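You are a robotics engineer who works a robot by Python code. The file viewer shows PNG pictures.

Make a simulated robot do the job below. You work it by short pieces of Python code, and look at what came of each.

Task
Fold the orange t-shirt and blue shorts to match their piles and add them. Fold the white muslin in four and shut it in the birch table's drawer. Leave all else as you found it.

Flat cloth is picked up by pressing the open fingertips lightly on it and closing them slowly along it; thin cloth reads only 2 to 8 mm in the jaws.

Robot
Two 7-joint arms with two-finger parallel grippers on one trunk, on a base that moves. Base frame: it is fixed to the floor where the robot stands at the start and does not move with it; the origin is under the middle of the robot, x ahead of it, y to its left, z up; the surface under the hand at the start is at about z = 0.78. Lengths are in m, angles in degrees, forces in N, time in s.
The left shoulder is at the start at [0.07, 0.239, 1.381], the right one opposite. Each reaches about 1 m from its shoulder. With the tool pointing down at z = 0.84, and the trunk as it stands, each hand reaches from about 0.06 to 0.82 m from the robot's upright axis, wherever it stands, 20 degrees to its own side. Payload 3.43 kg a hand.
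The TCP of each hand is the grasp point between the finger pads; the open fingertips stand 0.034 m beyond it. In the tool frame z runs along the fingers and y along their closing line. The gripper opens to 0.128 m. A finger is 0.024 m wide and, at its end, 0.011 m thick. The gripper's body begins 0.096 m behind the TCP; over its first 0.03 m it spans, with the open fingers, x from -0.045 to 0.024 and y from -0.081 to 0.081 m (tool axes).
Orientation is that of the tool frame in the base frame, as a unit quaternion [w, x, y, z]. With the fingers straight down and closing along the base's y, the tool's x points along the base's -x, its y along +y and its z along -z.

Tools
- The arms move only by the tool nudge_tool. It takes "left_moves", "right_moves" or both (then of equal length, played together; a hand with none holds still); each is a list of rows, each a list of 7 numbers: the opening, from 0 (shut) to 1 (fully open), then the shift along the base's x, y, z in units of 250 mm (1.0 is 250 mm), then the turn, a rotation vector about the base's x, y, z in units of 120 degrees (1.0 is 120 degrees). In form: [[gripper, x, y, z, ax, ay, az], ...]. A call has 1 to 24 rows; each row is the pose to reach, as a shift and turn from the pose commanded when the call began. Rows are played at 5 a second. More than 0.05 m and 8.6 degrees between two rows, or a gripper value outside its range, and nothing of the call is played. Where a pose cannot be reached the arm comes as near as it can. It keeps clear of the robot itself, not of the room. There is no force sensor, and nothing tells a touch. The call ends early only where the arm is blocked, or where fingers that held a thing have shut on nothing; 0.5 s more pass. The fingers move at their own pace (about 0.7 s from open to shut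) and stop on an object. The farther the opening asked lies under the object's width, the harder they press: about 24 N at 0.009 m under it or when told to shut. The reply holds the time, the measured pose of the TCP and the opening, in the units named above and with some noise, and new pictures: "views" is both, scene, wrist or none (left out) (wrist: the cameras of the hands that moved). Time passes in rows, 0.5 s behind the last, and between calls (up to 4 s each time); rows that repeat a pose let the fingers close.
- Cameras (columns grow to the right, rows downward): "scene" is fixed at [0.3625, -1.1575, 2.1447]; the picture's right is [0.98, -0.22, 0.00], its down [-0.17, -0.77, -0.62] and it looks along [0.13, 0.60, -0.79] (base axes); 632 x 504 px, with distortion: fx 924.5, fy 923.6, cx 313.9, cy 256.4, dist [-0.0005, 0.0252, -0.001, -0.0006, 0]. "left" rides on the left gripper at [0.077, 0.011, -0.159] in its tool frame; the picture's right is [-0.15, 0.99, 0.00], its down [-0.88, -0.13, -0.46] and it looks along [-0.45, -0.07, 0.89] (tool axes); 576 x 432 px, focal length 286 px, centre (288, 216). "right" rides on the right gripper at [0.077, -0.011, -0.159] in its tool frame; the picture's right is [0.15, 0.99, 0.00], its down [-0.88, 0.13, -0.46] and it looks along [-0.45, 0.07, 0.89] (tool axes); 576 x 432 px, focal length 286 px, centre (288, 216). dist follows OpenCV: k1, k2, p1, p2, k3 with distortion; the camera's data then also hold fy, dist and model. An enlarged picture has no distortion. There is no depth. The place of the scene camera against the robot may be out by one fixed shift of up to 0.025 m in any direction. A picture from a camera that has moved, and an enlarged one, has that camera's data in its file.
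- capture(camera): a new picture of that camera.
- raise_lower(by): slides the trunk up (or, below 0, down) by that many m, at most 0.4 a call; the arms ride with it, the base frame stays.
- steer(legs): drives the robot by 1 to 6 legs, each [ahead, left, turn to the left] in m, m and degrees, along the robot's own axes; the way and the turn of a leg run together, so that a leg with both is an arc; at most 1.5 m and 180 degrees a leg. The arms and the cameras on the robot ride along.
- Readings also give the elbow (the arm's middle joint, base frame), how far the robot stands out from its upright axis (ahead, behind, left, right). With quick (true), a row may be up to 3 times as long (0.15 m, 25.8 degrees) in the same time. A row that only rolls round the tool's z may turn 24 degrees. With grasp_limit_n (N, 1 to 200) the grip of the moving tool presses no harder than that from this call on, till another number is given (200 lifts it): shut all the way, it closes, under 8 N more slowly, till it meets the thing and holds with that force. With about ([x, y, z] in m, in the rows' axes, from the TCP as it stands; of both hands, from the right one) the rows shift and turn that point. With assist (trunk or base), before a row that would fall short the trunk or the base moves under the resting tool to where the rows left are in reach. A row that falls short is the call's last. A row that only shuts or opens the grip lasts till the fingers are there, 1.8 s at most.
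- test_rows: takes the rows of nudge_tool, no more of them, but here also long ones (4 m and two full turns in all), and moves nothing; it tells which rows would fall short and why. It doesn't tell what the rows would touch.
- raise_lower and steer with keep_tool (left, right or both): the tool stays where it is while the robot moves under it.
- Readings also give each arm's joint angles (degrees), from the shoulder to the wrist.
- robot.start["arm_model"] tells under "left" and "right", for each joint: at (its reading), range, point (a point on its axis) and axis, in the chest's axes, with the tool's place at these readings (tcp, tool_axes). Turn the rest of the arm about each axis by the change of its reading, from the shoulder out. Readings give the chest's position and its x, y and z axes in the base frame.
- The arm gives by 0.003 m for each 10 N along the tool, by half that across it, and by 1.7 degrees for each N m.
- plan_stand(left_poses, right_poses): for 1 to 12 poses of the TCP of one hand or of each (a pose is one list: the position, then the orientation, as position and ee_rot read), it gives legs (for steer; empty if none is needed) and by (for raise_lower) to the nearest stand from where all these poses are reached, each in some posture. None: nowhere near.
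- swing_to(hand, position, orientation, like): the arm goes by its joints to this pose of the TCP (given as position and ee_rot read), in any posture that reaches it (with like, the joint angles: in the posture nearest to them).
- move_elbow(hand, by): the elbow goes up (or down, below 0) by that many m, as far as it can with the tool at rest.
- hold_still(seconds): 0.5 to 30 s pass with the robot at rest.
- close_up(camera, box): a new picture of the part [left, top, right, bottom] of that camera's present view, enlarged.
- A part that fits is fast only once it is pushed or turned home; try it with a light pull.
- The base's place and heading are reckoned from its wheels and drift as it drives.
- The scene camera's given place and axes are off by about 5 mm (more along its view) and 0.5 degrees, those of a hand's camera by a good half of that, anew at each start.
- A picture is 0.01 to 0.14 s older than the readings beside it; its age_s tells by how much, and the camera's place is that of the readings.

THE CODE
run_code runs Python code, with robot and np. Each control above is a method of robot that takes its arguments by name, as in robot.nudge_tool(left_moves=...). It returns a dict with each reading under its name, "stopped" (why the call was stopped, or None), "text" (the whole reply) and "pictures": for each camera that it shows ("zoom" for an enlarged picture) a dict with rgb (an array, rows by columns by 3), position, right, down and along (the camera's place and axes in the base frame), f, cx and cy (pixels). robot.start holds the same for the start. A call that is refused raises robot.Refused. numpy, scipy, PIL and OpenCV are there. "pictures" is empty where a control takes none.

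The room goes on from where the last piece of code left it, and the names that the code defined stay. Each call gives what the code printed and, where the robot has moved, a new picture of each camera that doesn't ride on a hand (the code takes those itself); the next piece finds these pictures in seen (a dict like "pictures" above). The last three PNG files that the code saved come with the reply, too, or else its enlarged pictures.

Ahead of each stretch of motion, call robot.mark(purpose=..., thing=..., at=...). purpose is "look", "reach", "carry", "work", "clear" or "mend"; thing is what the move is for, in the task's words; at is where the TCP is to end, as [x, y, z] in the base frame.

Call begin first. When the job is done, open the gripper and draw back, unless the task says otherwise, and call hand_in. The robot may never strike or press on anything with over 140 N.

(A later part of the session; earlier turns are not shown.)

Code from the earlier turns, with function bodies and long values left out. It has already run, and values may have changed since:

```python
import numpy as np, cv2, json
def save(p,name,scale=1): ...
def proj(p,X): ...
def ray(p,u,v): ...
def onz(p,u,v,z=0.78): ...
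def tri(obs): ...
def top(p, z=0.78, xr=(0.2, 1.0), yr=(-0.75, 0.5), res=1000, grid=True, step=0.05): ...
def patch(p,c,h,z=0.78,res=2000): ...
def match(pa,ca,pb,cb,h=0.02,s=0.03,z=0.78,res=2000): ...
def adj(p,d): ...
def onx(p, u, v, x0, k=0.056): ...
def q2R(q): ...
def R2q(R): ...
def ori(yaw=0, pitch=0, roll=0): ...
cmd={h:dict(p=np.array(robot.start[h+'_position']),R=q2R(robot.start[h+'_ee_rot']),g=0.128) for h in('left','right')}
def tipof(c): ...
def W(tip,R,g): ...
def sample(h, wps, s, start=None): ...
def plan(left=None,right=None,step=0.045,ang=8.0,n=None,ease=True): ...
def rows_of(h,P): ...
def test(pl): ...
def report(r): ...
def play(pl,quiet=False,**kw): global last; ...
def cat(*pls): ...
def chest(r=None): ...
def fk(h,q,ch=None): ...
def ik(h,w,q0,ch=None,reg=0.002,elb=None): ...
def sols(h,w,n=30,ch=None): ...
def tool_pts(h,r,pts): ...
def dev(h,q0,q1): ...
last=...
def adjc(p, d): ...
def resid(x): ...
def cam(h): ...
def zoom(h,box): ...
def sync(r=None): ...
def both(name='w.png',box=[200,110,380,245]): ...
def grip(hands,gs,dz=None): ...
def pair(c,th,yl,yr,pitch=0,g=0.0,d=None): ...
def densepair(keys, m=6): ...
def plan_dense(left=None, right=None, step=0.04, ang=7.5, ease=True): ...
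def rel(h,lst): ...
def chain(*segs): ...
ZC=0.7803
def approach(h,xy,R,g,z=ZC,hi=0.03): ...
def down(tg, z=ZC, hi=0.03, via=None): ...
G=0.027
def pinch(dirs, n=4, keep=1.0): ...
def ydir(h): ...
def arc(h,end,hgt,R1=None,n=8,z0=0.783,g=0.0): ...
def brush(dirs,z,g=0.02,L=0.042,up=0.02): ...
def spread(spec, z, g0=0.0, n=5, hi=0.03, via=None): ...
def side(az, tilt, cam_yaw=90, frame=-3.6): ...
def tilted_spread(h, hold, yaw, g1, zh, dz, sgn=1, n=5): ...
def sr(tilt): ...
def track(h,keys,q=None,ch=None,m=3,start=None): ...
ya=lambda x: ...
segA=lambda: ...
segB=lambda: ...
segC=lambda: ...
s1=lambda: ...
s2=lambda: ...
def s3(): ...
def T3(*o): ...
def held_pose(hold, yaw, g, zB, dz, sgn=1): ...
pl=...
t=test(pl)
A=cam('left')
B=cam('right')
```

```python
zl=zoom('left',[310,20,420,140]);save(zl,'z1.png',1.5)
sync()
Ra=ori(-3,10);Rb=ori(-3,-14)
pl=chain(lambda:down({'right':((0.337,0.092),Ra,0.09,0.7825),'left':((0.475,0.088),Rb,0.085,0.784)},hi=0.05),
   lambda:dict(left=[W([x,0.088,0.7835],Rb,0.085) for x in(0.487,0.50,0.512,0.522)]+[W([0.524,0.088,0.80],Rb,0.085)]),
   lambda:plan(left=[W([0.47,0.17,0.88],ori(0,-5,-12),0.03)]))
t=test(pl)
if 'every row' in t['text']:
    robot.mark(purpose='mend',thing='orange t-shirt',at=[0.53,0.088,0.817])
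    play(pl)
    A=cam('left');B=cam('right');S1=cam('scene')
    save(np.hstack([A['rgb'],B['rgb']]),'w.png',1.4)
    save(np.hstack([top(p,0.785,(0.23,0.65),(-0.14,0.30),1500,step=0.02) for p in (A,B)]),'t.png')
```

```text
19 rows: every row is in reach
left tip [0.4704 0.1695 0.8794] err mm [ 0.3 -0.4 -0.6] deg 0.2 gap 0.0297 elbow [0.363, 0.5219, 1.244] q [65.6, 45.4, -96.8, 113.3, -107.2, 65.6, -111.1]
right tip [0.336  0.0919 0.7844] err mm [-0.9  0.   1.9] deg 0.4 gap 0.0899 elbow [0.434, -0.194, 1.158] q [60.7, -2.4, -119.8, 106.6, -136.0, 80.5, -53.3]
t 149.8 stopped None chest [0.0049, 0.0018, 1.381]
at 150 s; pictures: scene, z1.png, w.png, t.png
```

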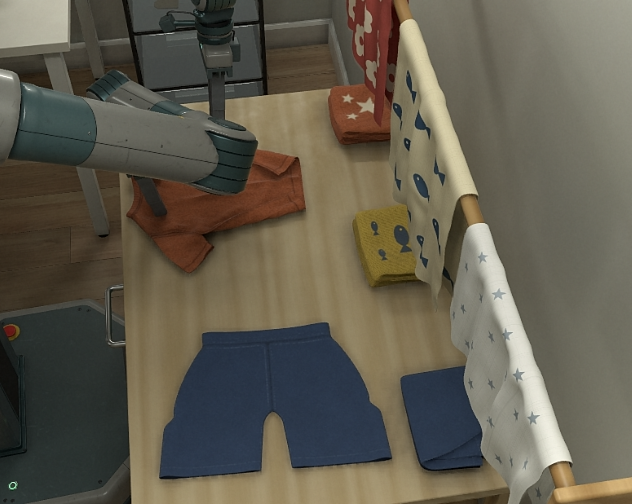

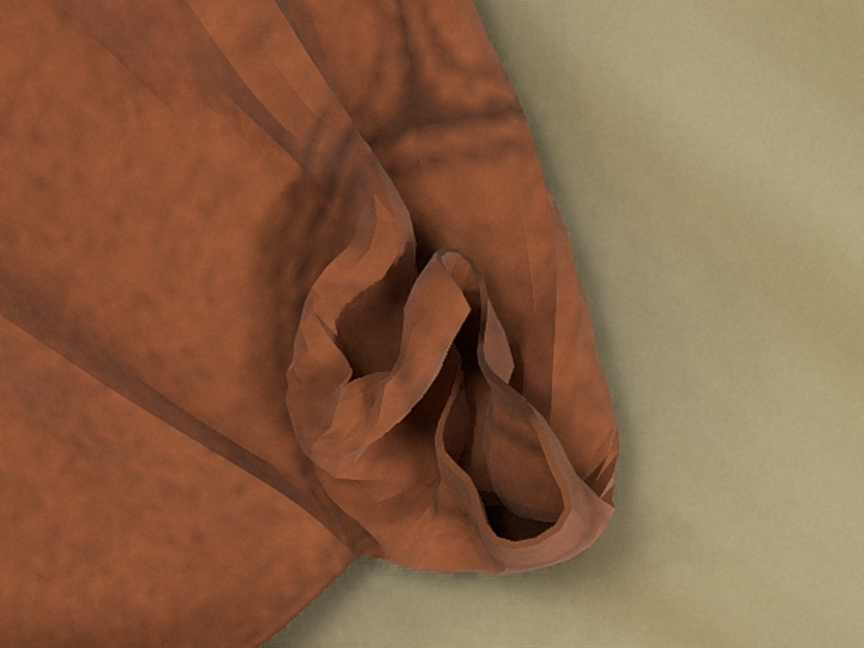

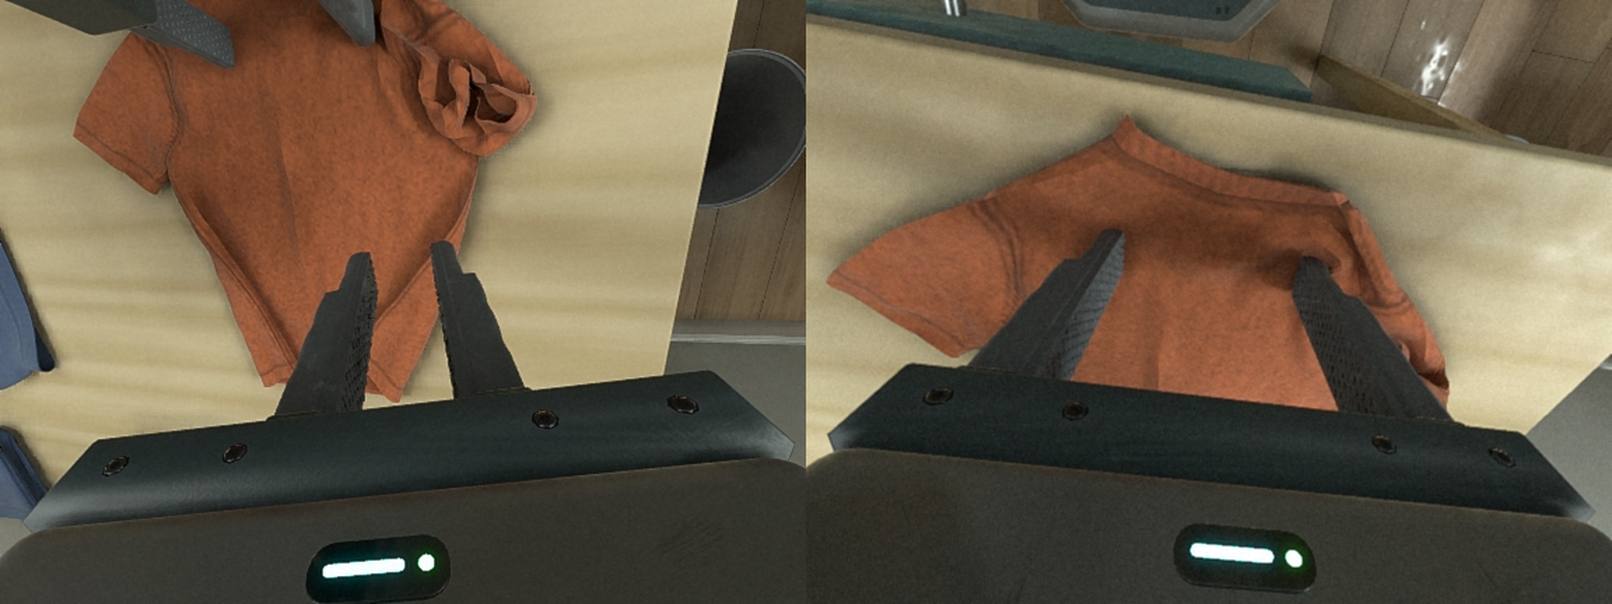

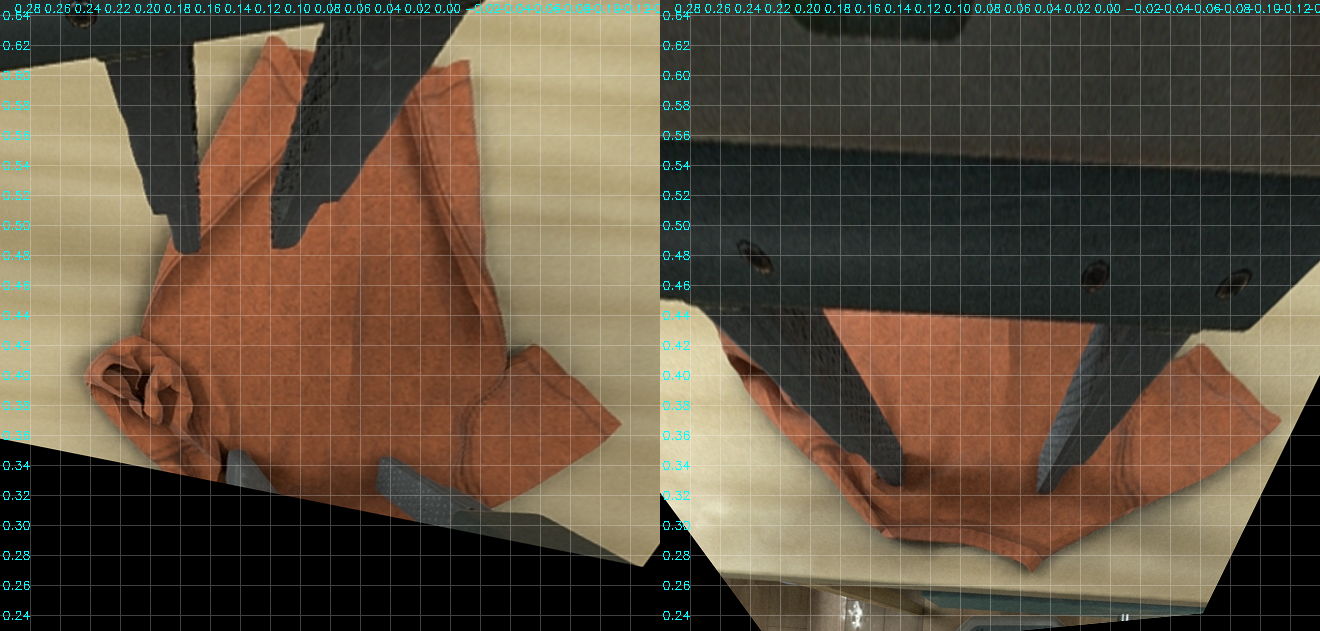

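```python
zl2=zoom('left',[265,0,405,120]);save(zl2,'z1.png',1.8)
save(np.hstack([top(p,0.81,(0.32,0.46),(0.14,0.28),4500,step=0.01) for p in (zl,zl2)]),'t.png')
```

```text
at 150 s; pictures: z1.png, t.png
```

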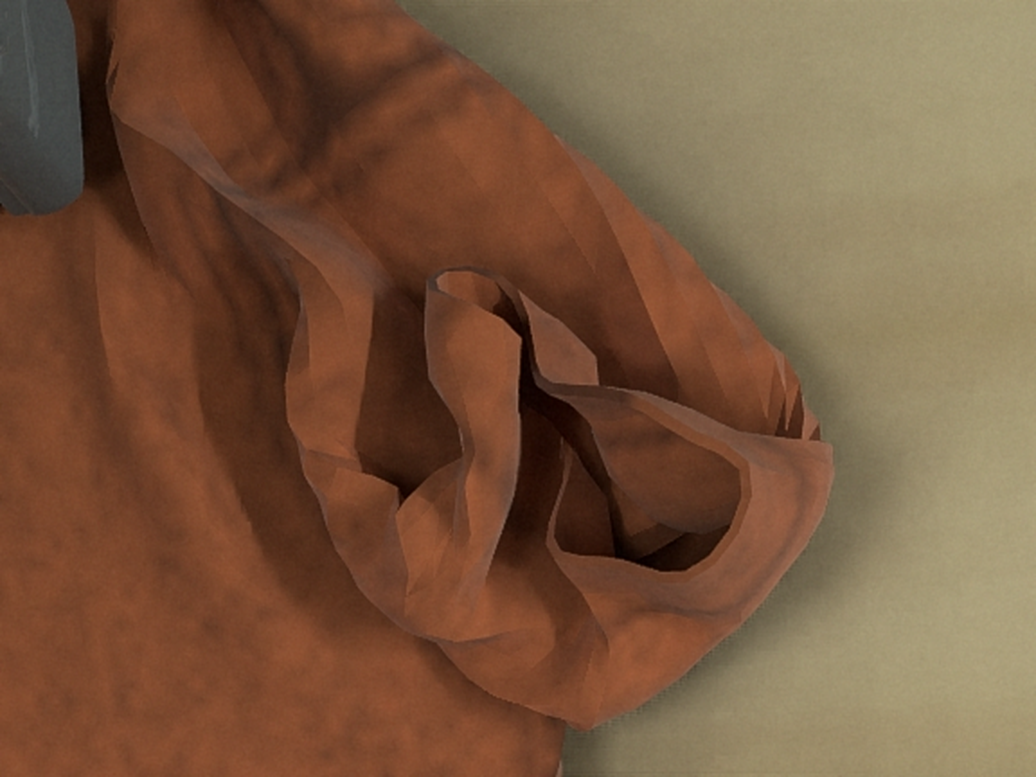

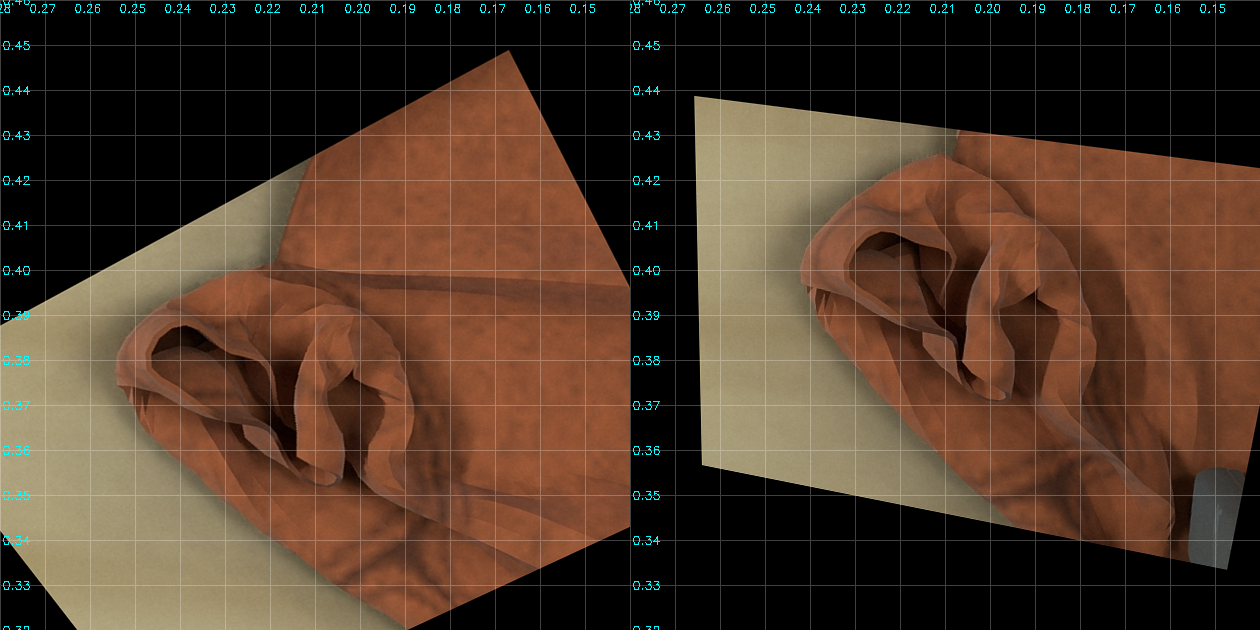

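```python
Rg=ori(-15,-12,-15)
pl=chain(lambda:plan(left=[W([0.405,0.228,0.84],Rg,0.042),W([0.398,0.226,0.801],Rg,0.042)],step=0.03),
         lambda:dict(left=[W([0.398,0.226,0.801],Rg,g) for g in(0.026,0.01,0.0)]))
t=test(pl)
if 'every row' in t['text']:
    robot.mark(purpose='mend',thing='orange t-shirt',at=[0.405,0.235,0.833])
    r=play(pl); a=zoom('left',[180,90,400,255])
    if r['left_finger_gap']>0.002:
        play(plan(left=[W([0.398,0.255,0.812],ori(-20,-8,-28),0),W([0.397,0.287,0.80],ori(-22,-5,-40),0)],step=0.018))
    save(np.hstack([a['rgb'],zoom('left',[60,30,400,285])['rgb']]),'w.png',1.3)
    save(zoom('right',[330,100,520,260]),'z1.png',1.4)
```

```text
9 rows: every row is in reach
left tip [0.3979 0.2265 0.8003] err mm [-0.1  0.4 -0.7] deg 0.2 gap 0.0032 elbow [0.312, 0.555, 1.219] q [57.4, 51.6, -100.7, 109.0, -103.9, 57.1, -139.2]
right tip [0.3359 0.092  0.7843] err mm [-1.   0.1  1.8] deg 0.4 gap 0.0899 elbow [0.434, -0.194, 1.158] q [60.7, -2.3, -119.8, 106.6, -136.0, 80.5, -53.3]
t 158.1 stopped None chest [0.0044, 0.0023, 1.381]
t: 159.5
left_position: [0.403, 0.2789, 0.8402]
left_ee_rot: [-0.013, 0.187, 0.943, -0.274]
left_finger_gap: 0.003
left_joint angles: [45.3, 62.5, -88.1, 105.7, -87.7, 45.6, -172.6]
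left_elbow: [0.232, 0.604, 1.223]
left hand out of reach, approached as far as the arm can: row 4 (row 4: joint 7 at its end (1 is at the shoulder); short by 0.01 m and 3.0 degrees)
right_position: [0.3301, 0.0921, 0.8179]
right_ee_rot: [0.085, 0.024, 0.996, 0.001]
right_finger_gap: 0.0899
right_joint angles: [60.7, -2.3, -119.9, 106.5, -136.1, 80.4, -53.4]
right_elbow: [0.434, -0.194, 1.159]
left joints allow a turn about the tool's z of: [0.0, -340.0]
trunk travel left (down, up): [-0.861, 0.079]
robot x, y, heading: [0.0001, -0.0009, -0.2]
stands out: [0.52, 0.3, 0.68, 0.3]
chest position: [0.0041, 0.0025, 1.3818]
chest axes: [[1.0, -0.0001, -0.0029], [0.0001, 1.0, -0.0018], [0.0029, 0.0018, 1.0]]
left tip [0.3987 0.2615 0.8113] err mm [0. 0. 0.] deg 0.0 gap 0.003 elbow [0.232, 0.604, 1.223] q [45.3, 62.5, -88.1, 105.7, -87.7, 45.6, -172.6]
right tip [0.3359 0.092  0.7844] err mm [-1.   0.1  1.9] deg 0.4 gap 0.0899 elbow [0.434, -0.194, 1.159] q [60.7, -2.3, -119.9, 106.5, -136.1, 80.4, -53.4]
t 159.5 stopped None chest [0.0041, 0.0025, 1.3818]
at 160 s; pictures: scene, w.png, z1.png
```

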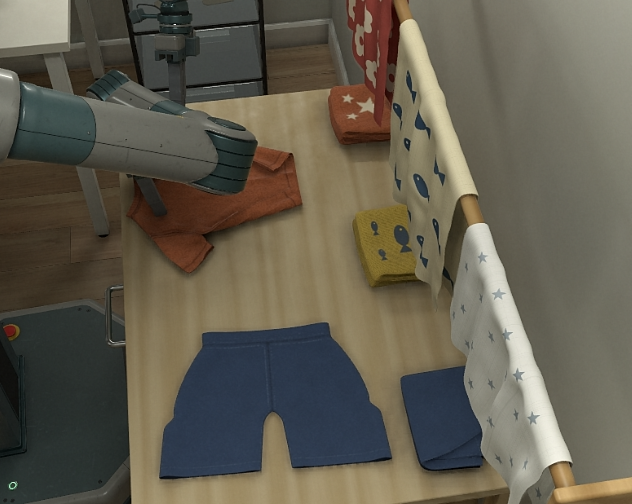

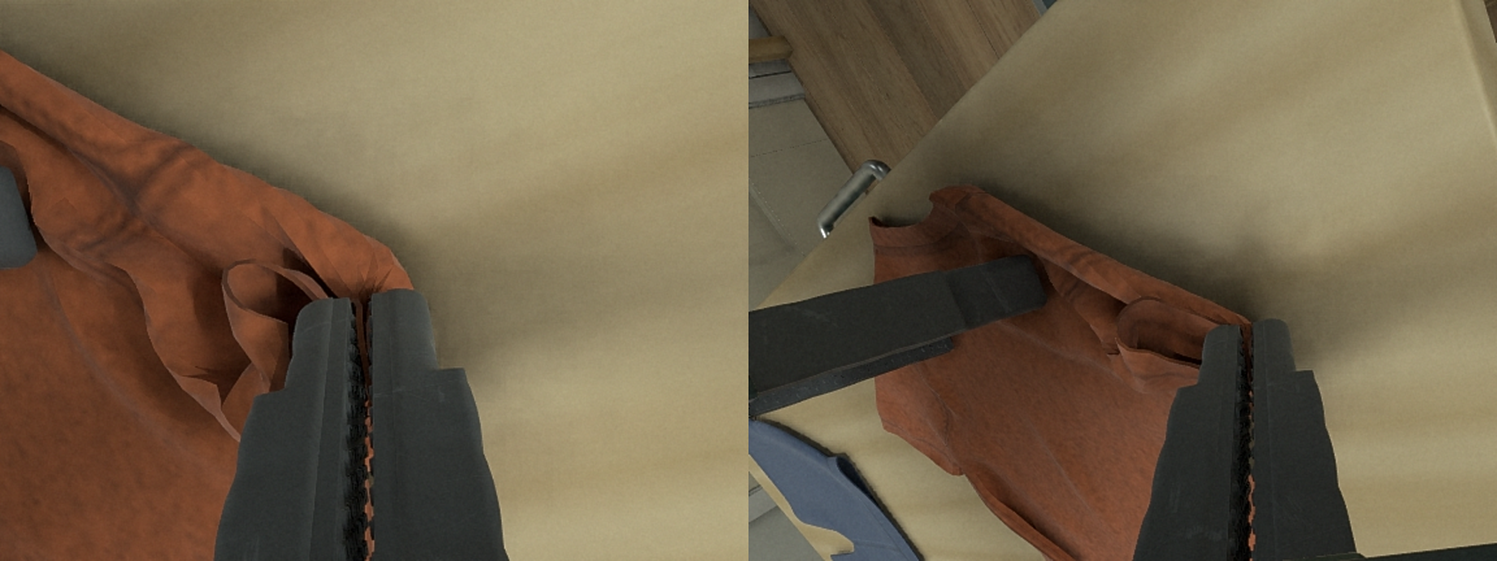

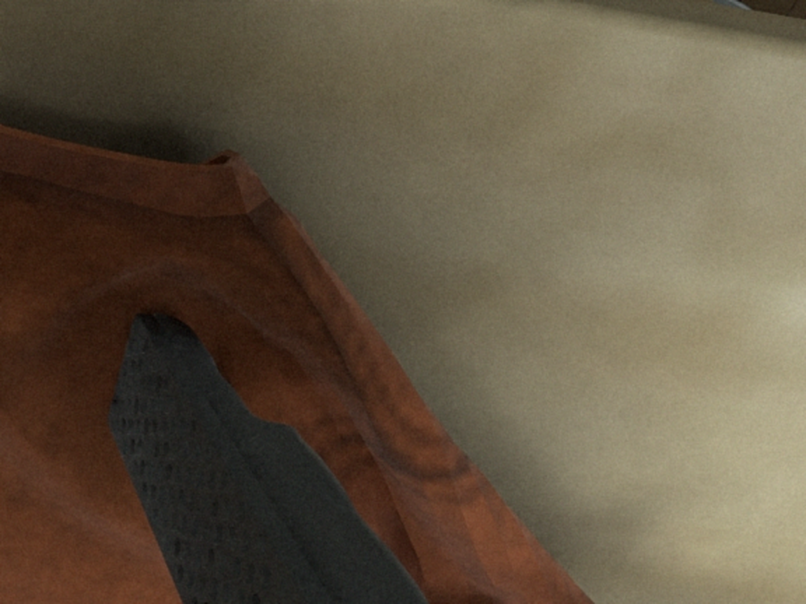

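```python
pl=chain(lambda:plan(left=[W([0.408,0.278,0.797],ori(0,-2,-28),0)],step=0.012),
         lambda:dict(left=rel('left',[([0,0.002,0],0.014),([0.002,0.012,0.004],0.022),([0.004,0.028,0.02],0.025)])),
         lambda:plan(left=[W([0.42,0.25,0.86],ori(15,-5,-12),0.03)]))
t=test(pl)
if 'every row' in t['text']:
    robot.mark(purpose='mend',thing='orange t-shirt',at=[0.408,0.295,0.827])
    play(pl)
    A=cam('left');zl2=zoom('left',[150,20,390,220]);save(zl2,'z1.png',1.8)
    save(top(A,0.785,(0.25,0.55),(0.05,0.33),2500,step=0.02),'t.png')
```

```text
11 rows: every row is in reach
left tip [0.4202 0.2503 0.86  ] err mm [ 0.3  0.3 -0. ] deg 0.3 gap 0.0305 elbow [0.278, 0.582, 1.228] q [53.0, 57.2, -87.0, 118.1, -111.0, 67.1, -104.2]
right tip [0.3359 0.0921 0.7843] err mm [-1.   0.2  1.8] deg 0.4 gap 0.0896 elbow [0.434, -0.194, 1.159] q [60.7, -2.3, -119.9, 106.5, -136.0, 80.4, -53.4]
t 162.6 stopped None chest [0.0044, 0.0024, 1.3818]
at 163 s; pictures: scene, z1.png, t.png
```

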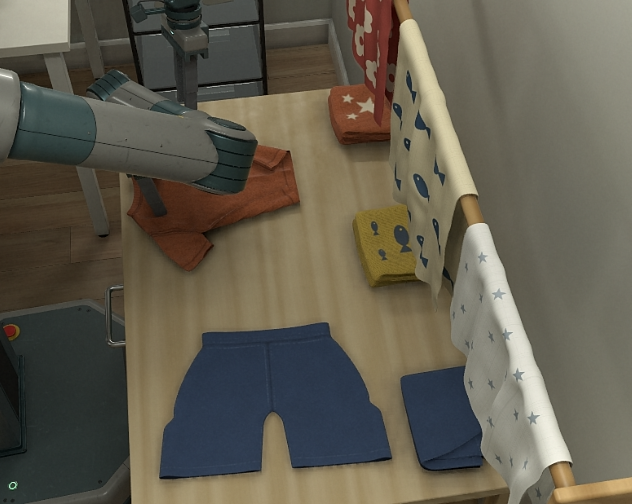

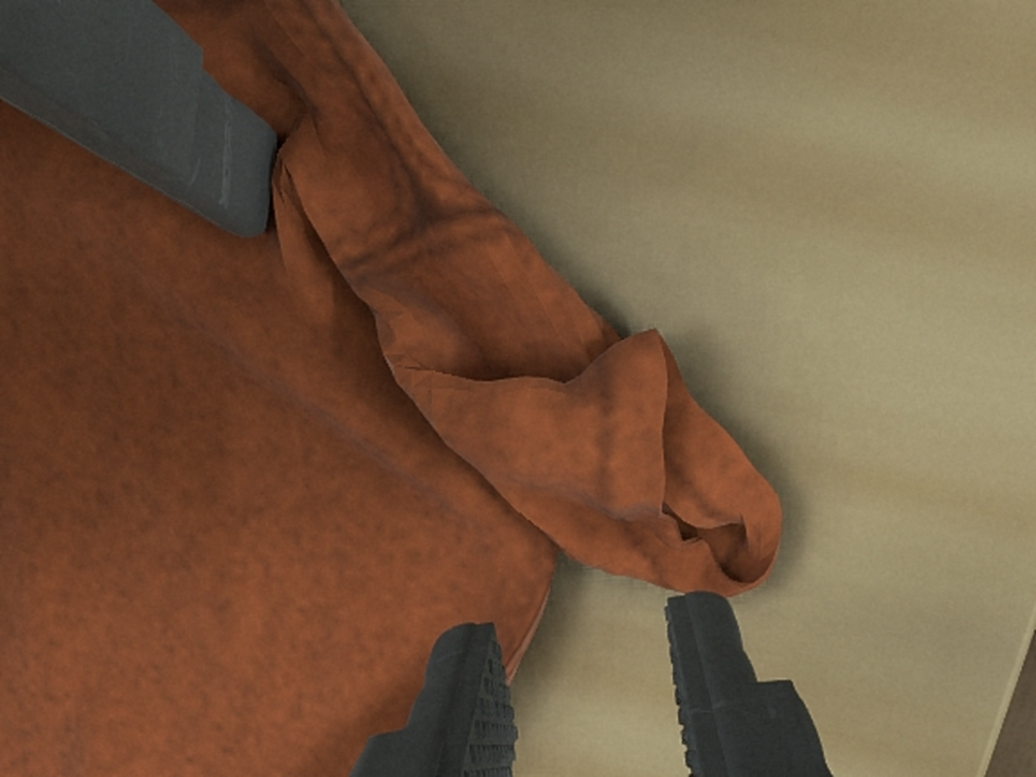

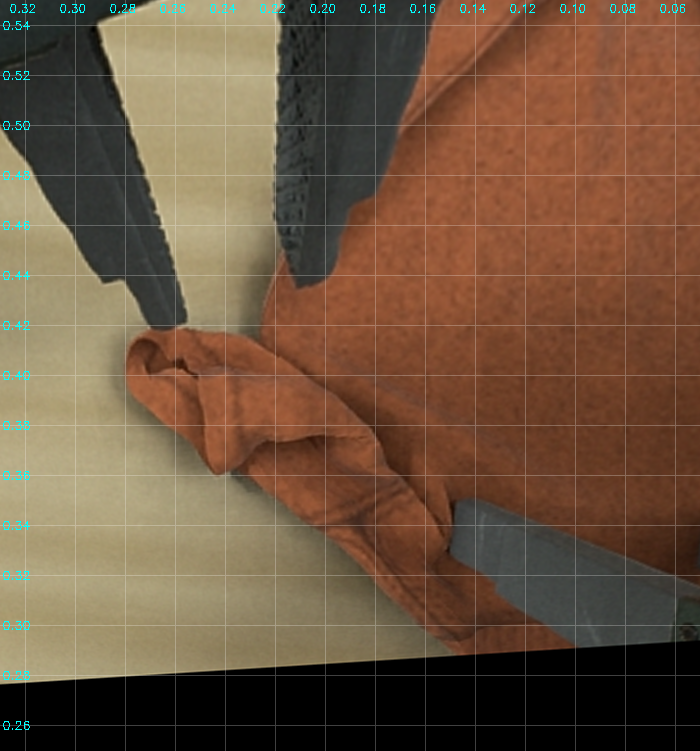

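```python
Rg=ori(5,-3,-15)
pl=chain(lambda:plan(left=[W([0.374,0.252,0.83],Rg,0.036),W([0.370,0.247,0.794],Rg,0.036)],step=0.03),
         lambda:dict(left=[W([0.370,0.247,0.794],Rg,g) for g in(0.022,0.01,0.0)]))
seg=lambda:plan(left=[W([0.365,0.272,0.815],ori(0,-3,-20),0),W([0.372,0.293,0.805],ori(-8,0,-22),0)],step=0.015)
keep={h:dict(cmd[h]) for h in cmd}
t=test(chain(lambda:pl,seg))
if 'every row' in t['text']:
    robot.mark(purpose='mend',thing='orange t-shirt',at=[0.372,0.305,0.836])
    r=play(pl); a=zoom('left',[180,90,400,255])
    if r['left_finger_gap']>0.002: play(seg())
    save(np.hstack([a['rgb'],zoom('left',[40,20,400,290])['rgb']]),'w.png',1.3)
    save(zoom('right',[330,100,520,260]),'z1.png',1.4)
```

```text
14 rows: every row is in reach
left tip [0.3699 0.2472 0.794 ] err mm [0.  0.1 0. ] deg 0.3 gap 0.0024 elbow [0.248, 0.588, 1.2039] q [45.6, 58.6, -92.2, 118.2, -121.9, 55.4, -111.3]
right tip [0.3359 0.0921 0.7843] err mm [-1.   0.2  1.8] deg 0.4 gap 0.0896 elbow [0.435, -0.194, 1.158] q [60.8, -2.3, -119.8, 106.7, -135.9, 80.5, -53.4]
t 165.2 stopped None chest [0.0041, 0.0025, 1.3799]
left tip [0.3718 0.2932 0.8051] err mm [-0.1  0.1  0.2] deg 0.2 gap 0.0024 elbow [0.207, 0.623, 1.243] q [45.5, 67.5, -93.2, 116.3, -113.0, 42.3, -138.1]
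right tip [0.3359 0.0923 0.7844] err mm [-1.   0.4  1.9] deg 0.4 gap 0.0899 elbow [0.435, -0.194, 1.158] q [60.8, -2.3, -119.8, 106.8, -135.9, 80.5, -53.4]
t 167.0 stopped None chest [0.0039, 0.0027, 1.3799]
at 167 s; pictures: scene, w.png, z1.png
```

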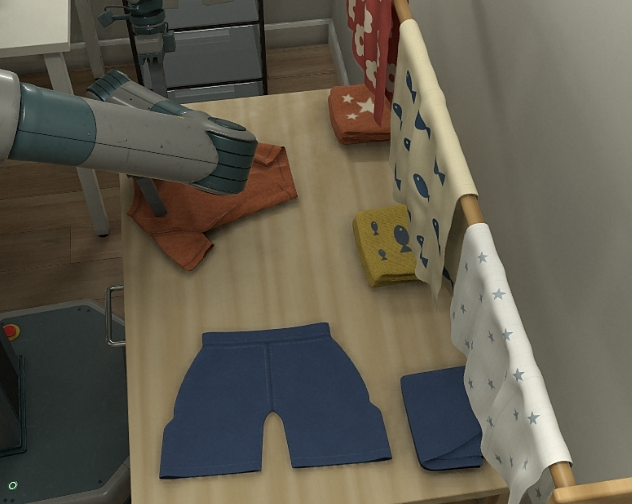

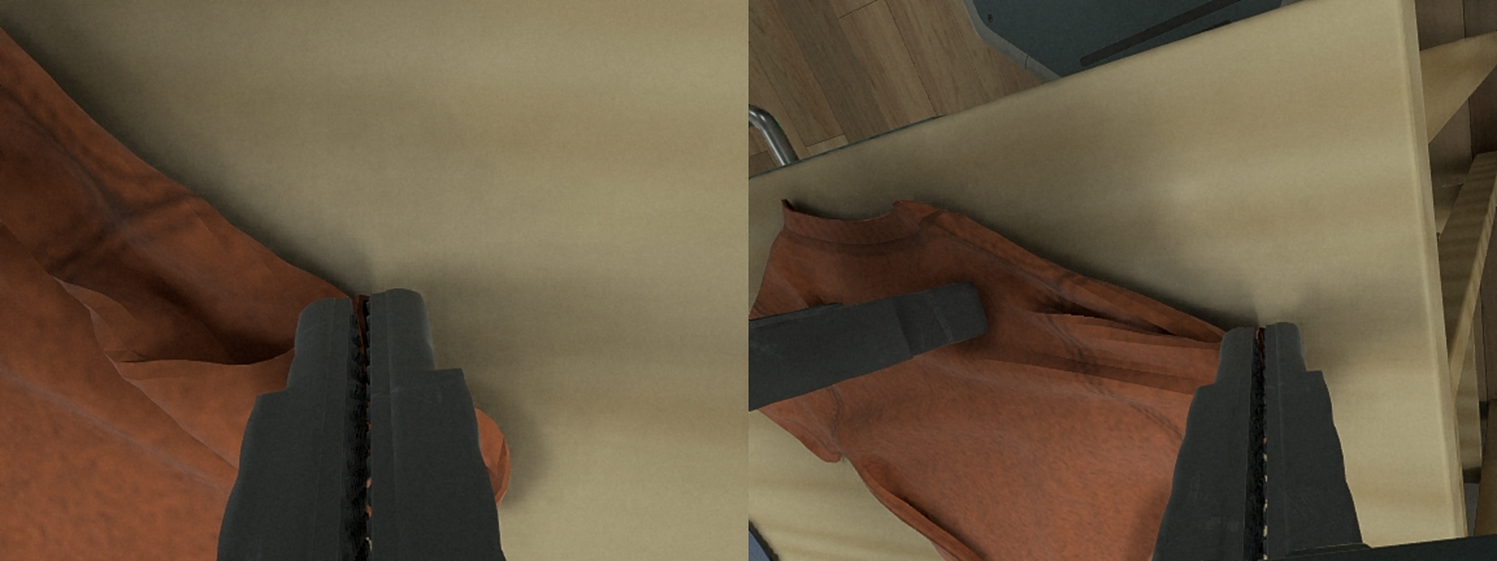

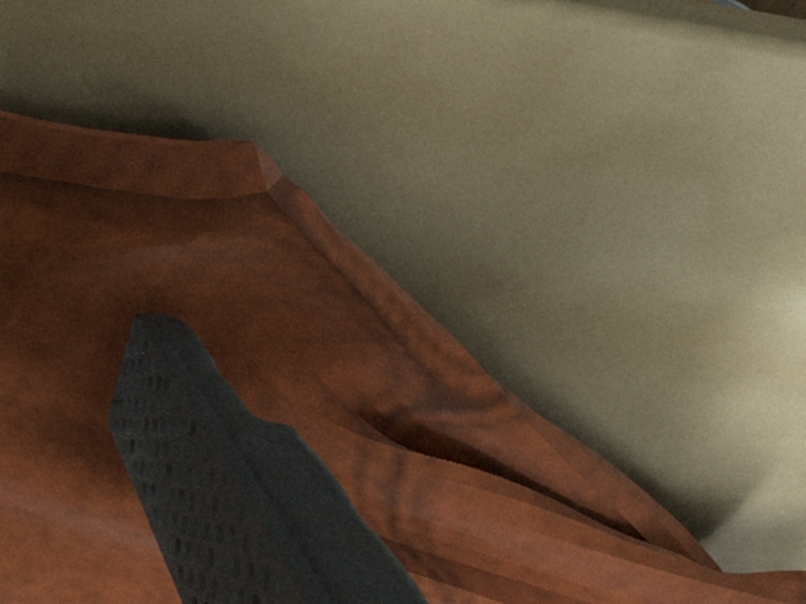

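```python
pl=chain(lambda:plan(left=[W([0.382,0.291,0.792],ori(-8,0,-20),0)],step=0.012),
         lambda:dict(left=rel('left',[([0,0.002,0],0.014),([0.002,0.012,0.003],0.022),([0.004,0.026,0.02],0.025)])),
         lambda:plan(left=[W([0.46,0.235,0.89],ori(15,-5,-10),0.03)]))
t=test(pl)
if 'every row' in t['text']:
    robot.mark(purpose='mend',thing='orange t-shirt',at=[0.382,0.303,0.824])
    play(pl)
    A=cam('left');save(A,'z1.png',2)
    save(top(A,0.785,(0.25,0.66),(-0.12,0.35),2200,step=0.02),'t.png')
```

```text
11 rows: every row is in reach
left tip [0.4601 0.2352 0.8901] err mm [ 0.1 -0.1  0.1] deg 0.4 gap 0.0284 elbow [0.316, 0.562, 1.24] q [59.8, 53.0, -87.9, 115.7, -107.5, 72.0, -102.4]
right tip [0.3358 0.0923 0.7843] err mm [-1.1  0.4  1.8] deg 0.4 gap 0.0896 elbow [0.434, -0.193, 1.158] q [60.7, -2.4, -119.8, 106.6, -136.0, 80.5, -53.3]
t 169.9 stopped None chest [0.0045, 0.0024, 1.381]
at 170 s; pictures: scene, z1.png, t.png
```

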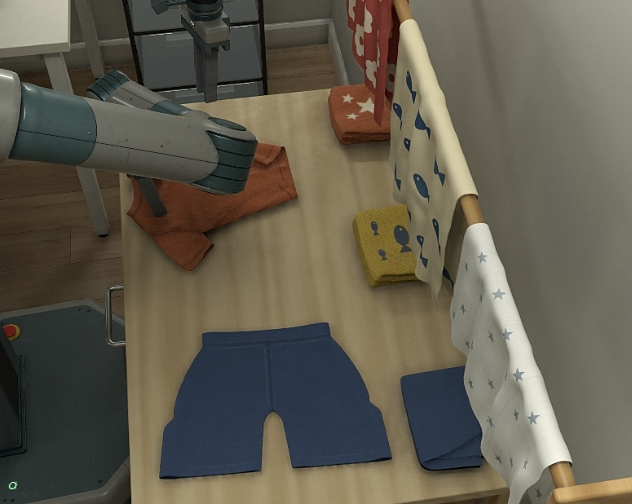

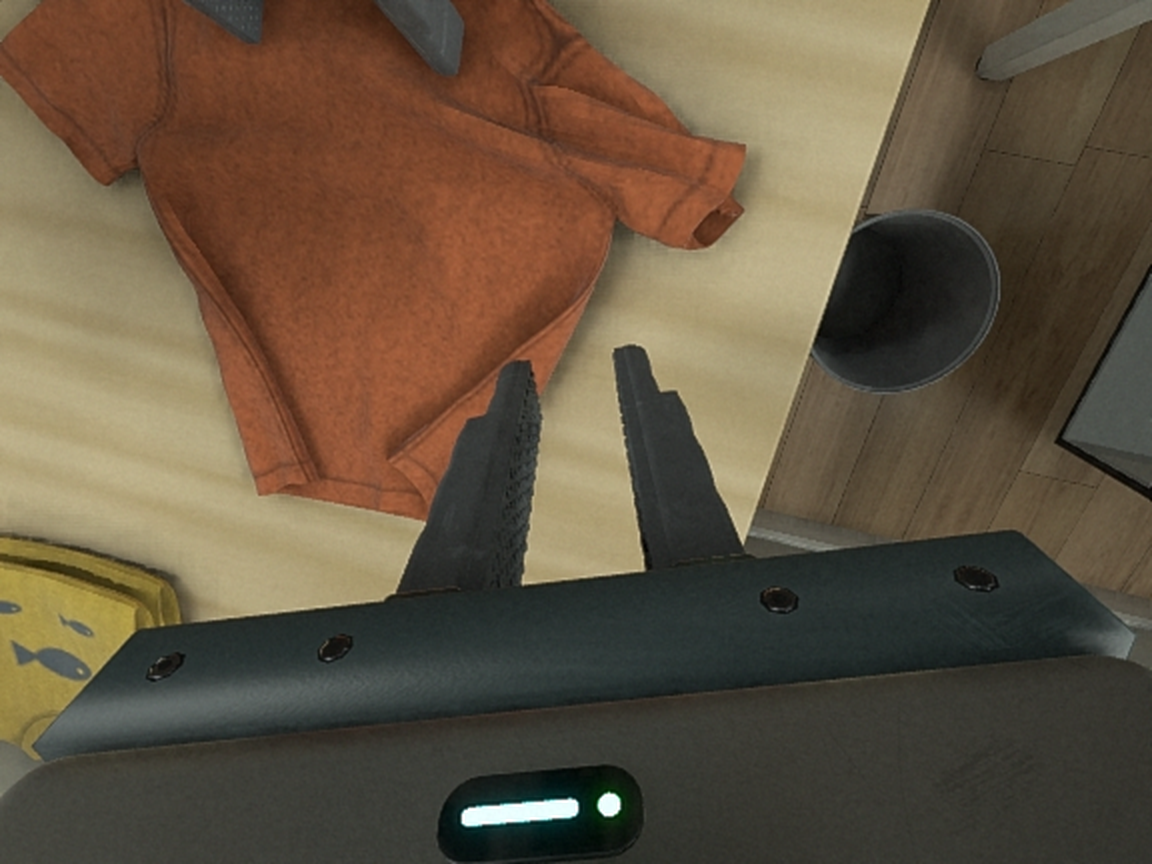

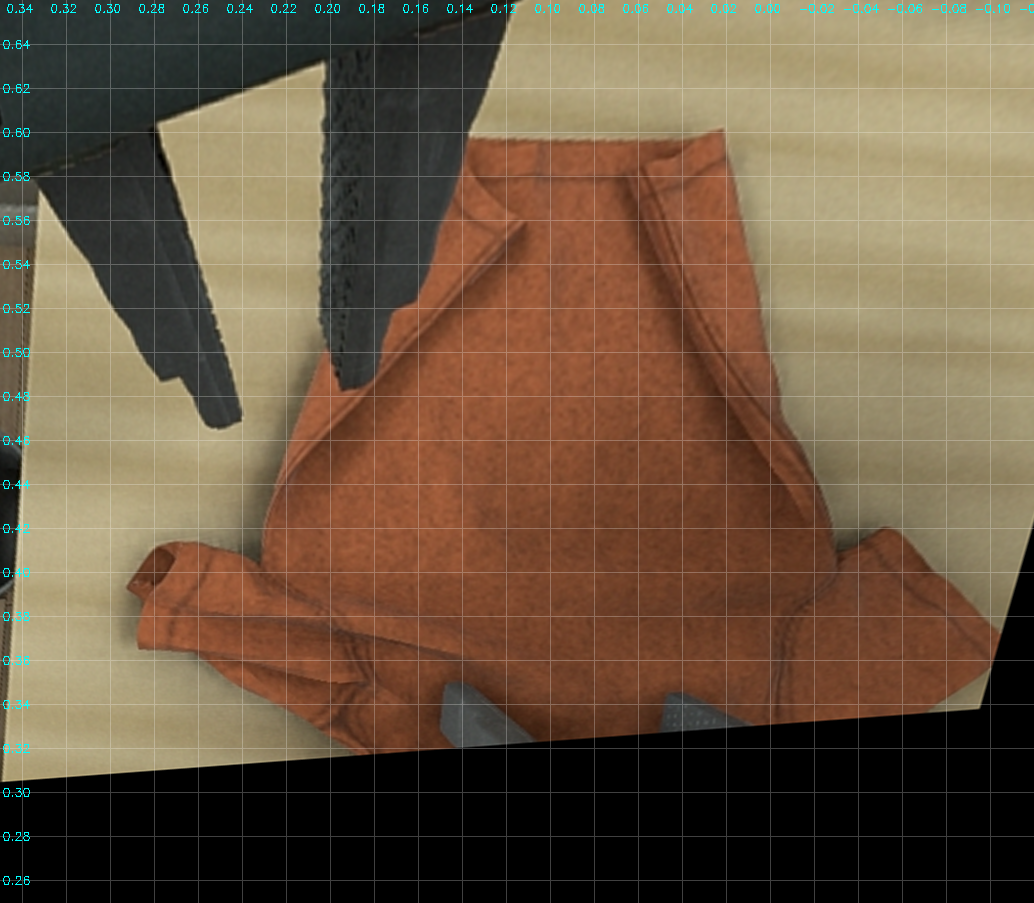

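```python
cmd['left']['p']=np.array(last['left_position'])
Rb=ori(0,-14)
pl=chain(lambda:down({'left':((0.432,0.135),Rb,0.11,0.784)},hi=0.045),
   lambda:dict(left=[W([x,0.135,0.784],Rb,0.11) for x in(0.443,0.455,0.466)]+[W([0.47,0.135,0.80],Rb,0.11)]),
   lambda:plan(left=[W([0.55,0.11,0.86],ori(-10,-8,0),0.02)]))
t=test(pl)
if 'every row' in t['text']:
    robot.mark(purpose='mend',thing='orange t-shirt',at=[0.474,0.135,0.817])
    play(pl)
    A=cam('left');S1=cam('scene');save(A,'z1.png',2)
    save(np.hstack([top(p,0.785,(0.25,0.66),(-0.12,0.33),1500,step=0.02) for p in (A,S1)]),'t.png')
```

```text
15 rows: every row is in reach
left tip [0.55   0.1103 0.86  ] err mm [0.1 0.2 0. ] deg 0.2 gap 0.0203 elbow [0.432, 0.399, 1.214] q [65.3, 26.1, -92.2, 90.9, -105.4, 81.1, -123.7]
right tip [0.3359 0.0921 0.7844] err mm [-1.   0.2  1.9] deg 0.4 gap 0.0896 elbow [0.434, -0.193, 1.158] q [60.7, -2.5, -119.8, 106.6, -136.0, 80.6, -53.3]
t 173.5 stopped None chest [0.0053, 0.0013, 1.381]
at 174 s; pictures: scene, z1.png, t.png
```

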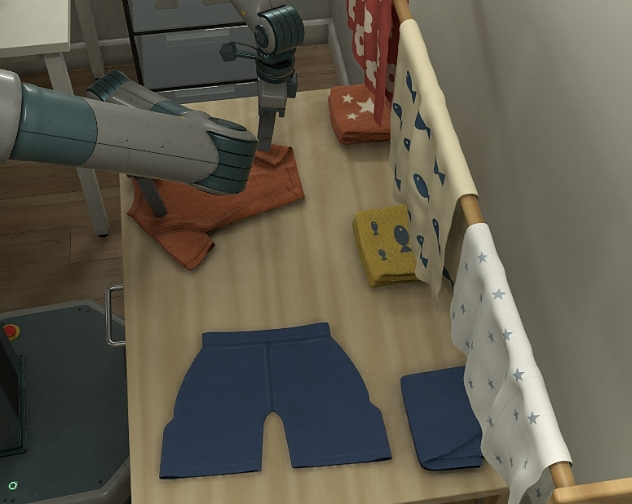

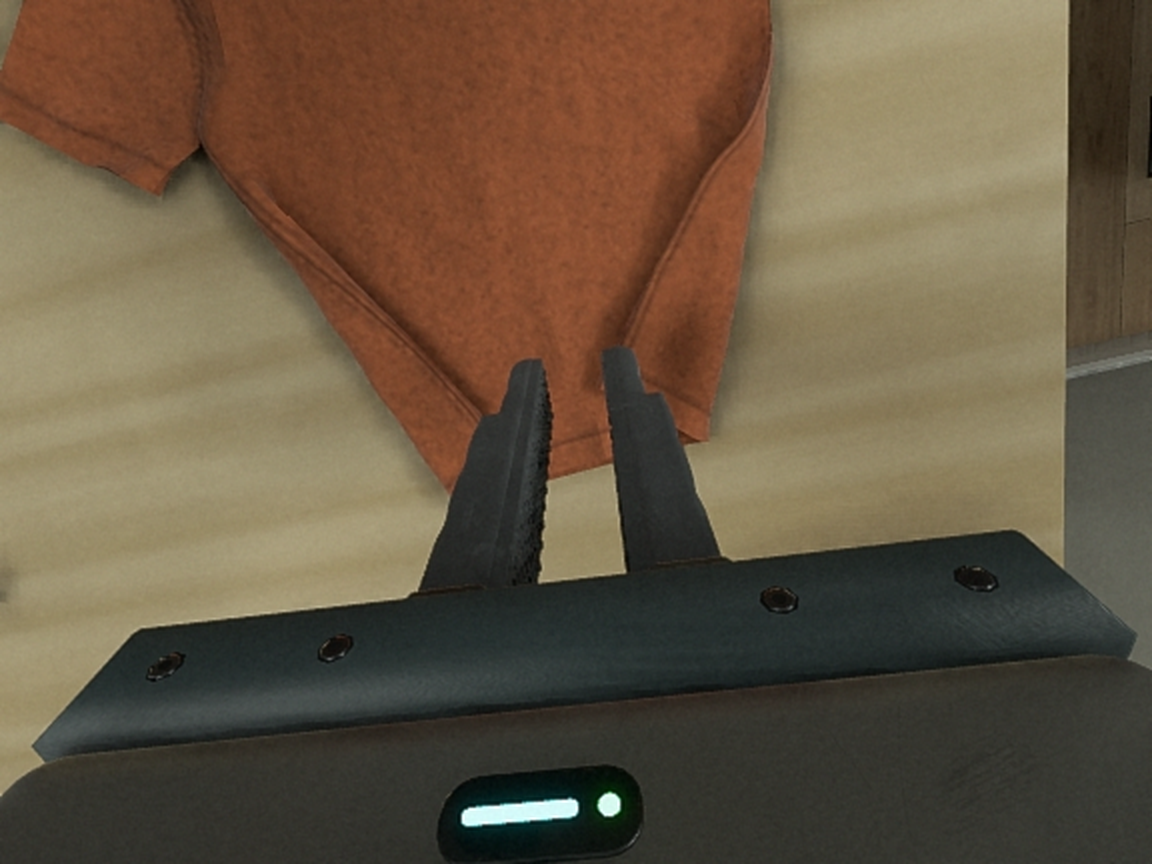

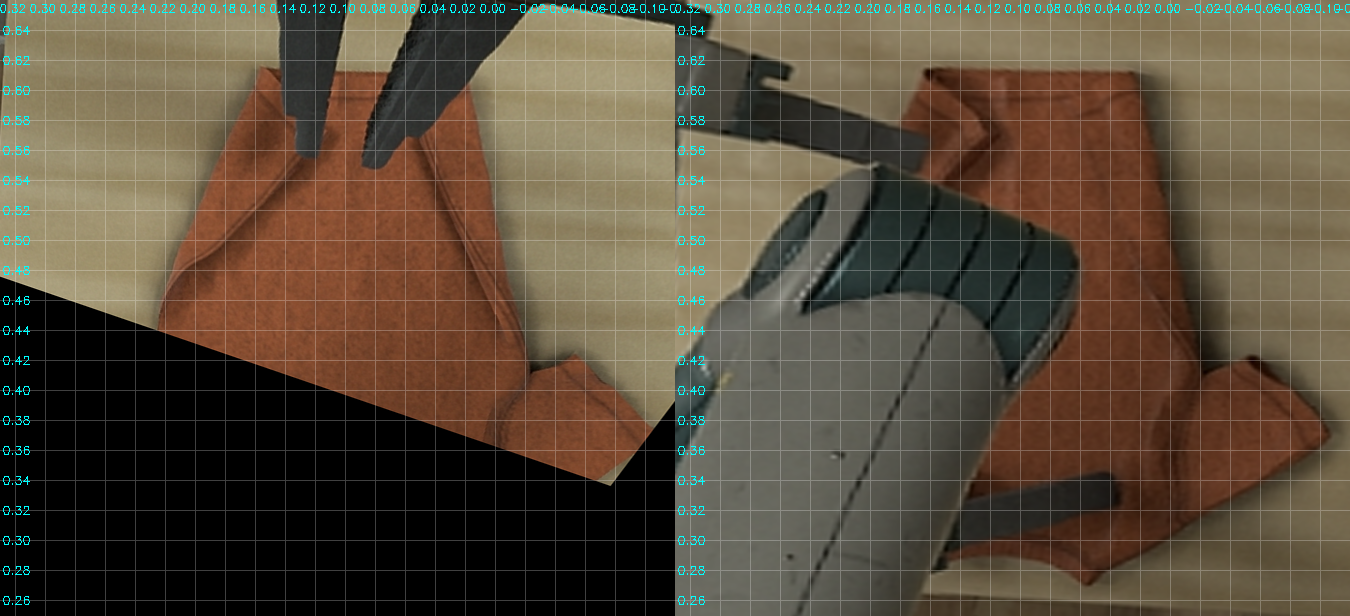

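```python
cmd['left']['p']=np.array(last['left_position'])
pl=plan(left=[W([0.50,0.17,0.875],ori(-5,-4,0),0.027),W([0.405,0.26,0.855],ori(-8,0,0),0.027)],right=[W([0.34,0.08,0.83],ori(0,8),0.07),W([0.385,-0.07,0.855],ori(30),0.027)])
t=test(pl)
if 'every row' in t['text']:
    robot.mark(purpose='reach',thing='orange t-shirt',at=[0.40,0.26,0.815])
    play(pl)
    A=cam('left');B=cam('right');save(np.hstack([A['rgb'],B['rgb']]),'w.png',1.4)
    save(np.hstack([top(A,0.785,(0.25,0.52),(0.04,0.33),2400,step=0.02),top(B,0.785,(0.25,0.52),(-0.13,0.16),2400,step=0.02)]),'t.png')
```

```text
8 rows: every row is in reach
left tip [0.405  0.26   0.8549] err mm [ 0.1 -0.3 -0.1] deg 0.5 gap 0.0281 elbow [0.3061, 0.565, 1.23] q [58.2, 53.5, -97.2, 125.1, -125.4, 75.9, -110.4]
right tip [ 0.3844 -0.0702  0.8552] err mm [-0.5 -0.2  0.2] deg 0.3 gap 0.0267 elbow [0.473, -0.356, 1.286] q [79.3, 19.3, -124.9, 121.9, -121.5, 64.6, -96.8]
t 175.7 stopped None chest [0.0051, 0.0014, 1.381]
at 176 s; pictures: scene, w.png, t.png
```

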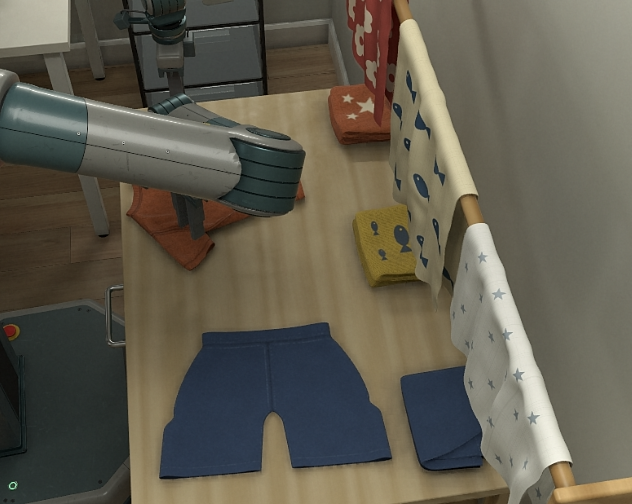

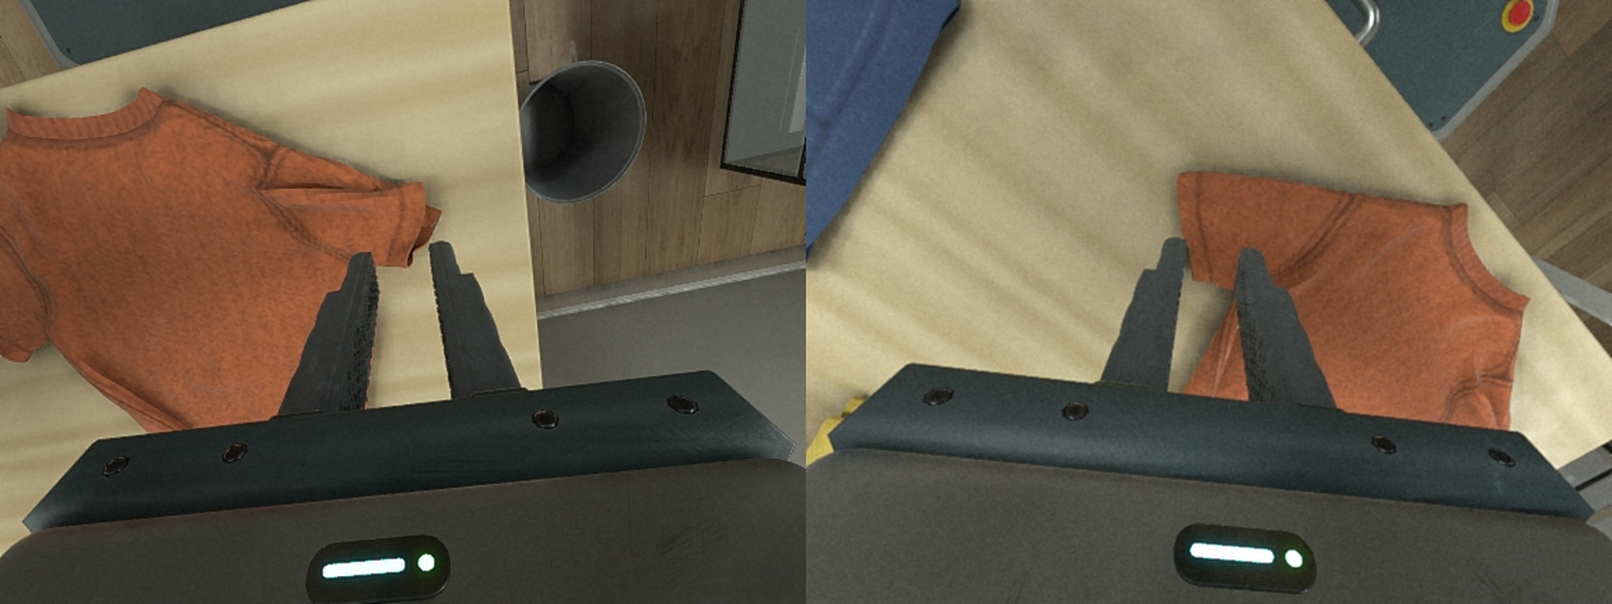

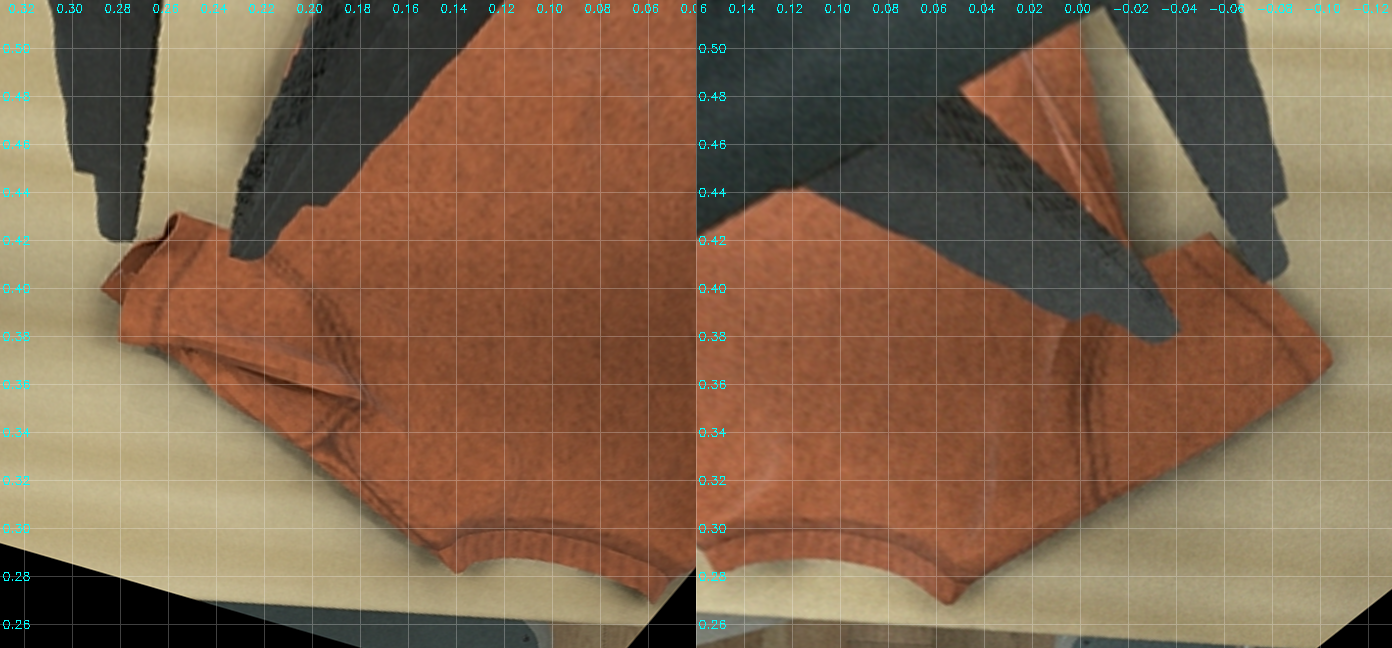

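```python
sync()
pl=down({'left':((0.402,0.2625),ori(-20),0.036,0.7825),'right':((0.380,-0.0715),ori(42),G,ZC)},hi=0.03)
t=test(pl)
if 'every row' in t['text']:
    robot.mark(purpose='reach',thing='orange t-shirt',at=[0.402,0.2625,0.817])
    play(pl); both('w0.png')
    robot.mark(purpose='work',thing='orange t-shirt',at=[0.396,0.247,0.817])
    play(pinch({'left':-ydir('left'),'right':ydir('right')})); both()
```

```text
5 rows: every row is in reach
left tip [0.4016 0.2628 0.7838] err mm [-0.4  0.2  1.3] deg 0.3 gap 0.0362 elbow [0.307, 0.551, 1.204] q [54.5, 50.7, -102.5, 116.8, -131.2, 67.7, -122.6]
right tip [ 0.3799 -0.0715  0.7827] err mm [-0.1  0.1  2.4] deg 0.1 gap 0.0267 elbow [0.458, -0.347, 1.233] q [71.8, 18.0, -127.4, 113.7, -127.8, 61.6, -110.1]
t 177.2 stopped None chest [0.0041, 0.0011, 1.3814]
left tip [0.3969 0.2488 0.7837] err mm [0.4 1.  1.2] deg 0.5 gap 0.0073 elbow [0.313, 0.542, 1.197] q [54.1, 49.1, -102.4, 117.4, -131.9, 69.2, -120.7]
right tip [ 0.3732 -0.0637  0.7827] err mm [ 0.7 -0.5  2.4] deg 0.5 gap 0.003 elbow [0.459, -0.338, 1.228] q [71.2, 16.8, -127.2, 114.1, -128.3, 62.8, -108.7]
t 178.6 stopped None chest [0.0042, 0.001, 1.3812]
at 179 s; pictures: scene, w0.png, w.png
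```

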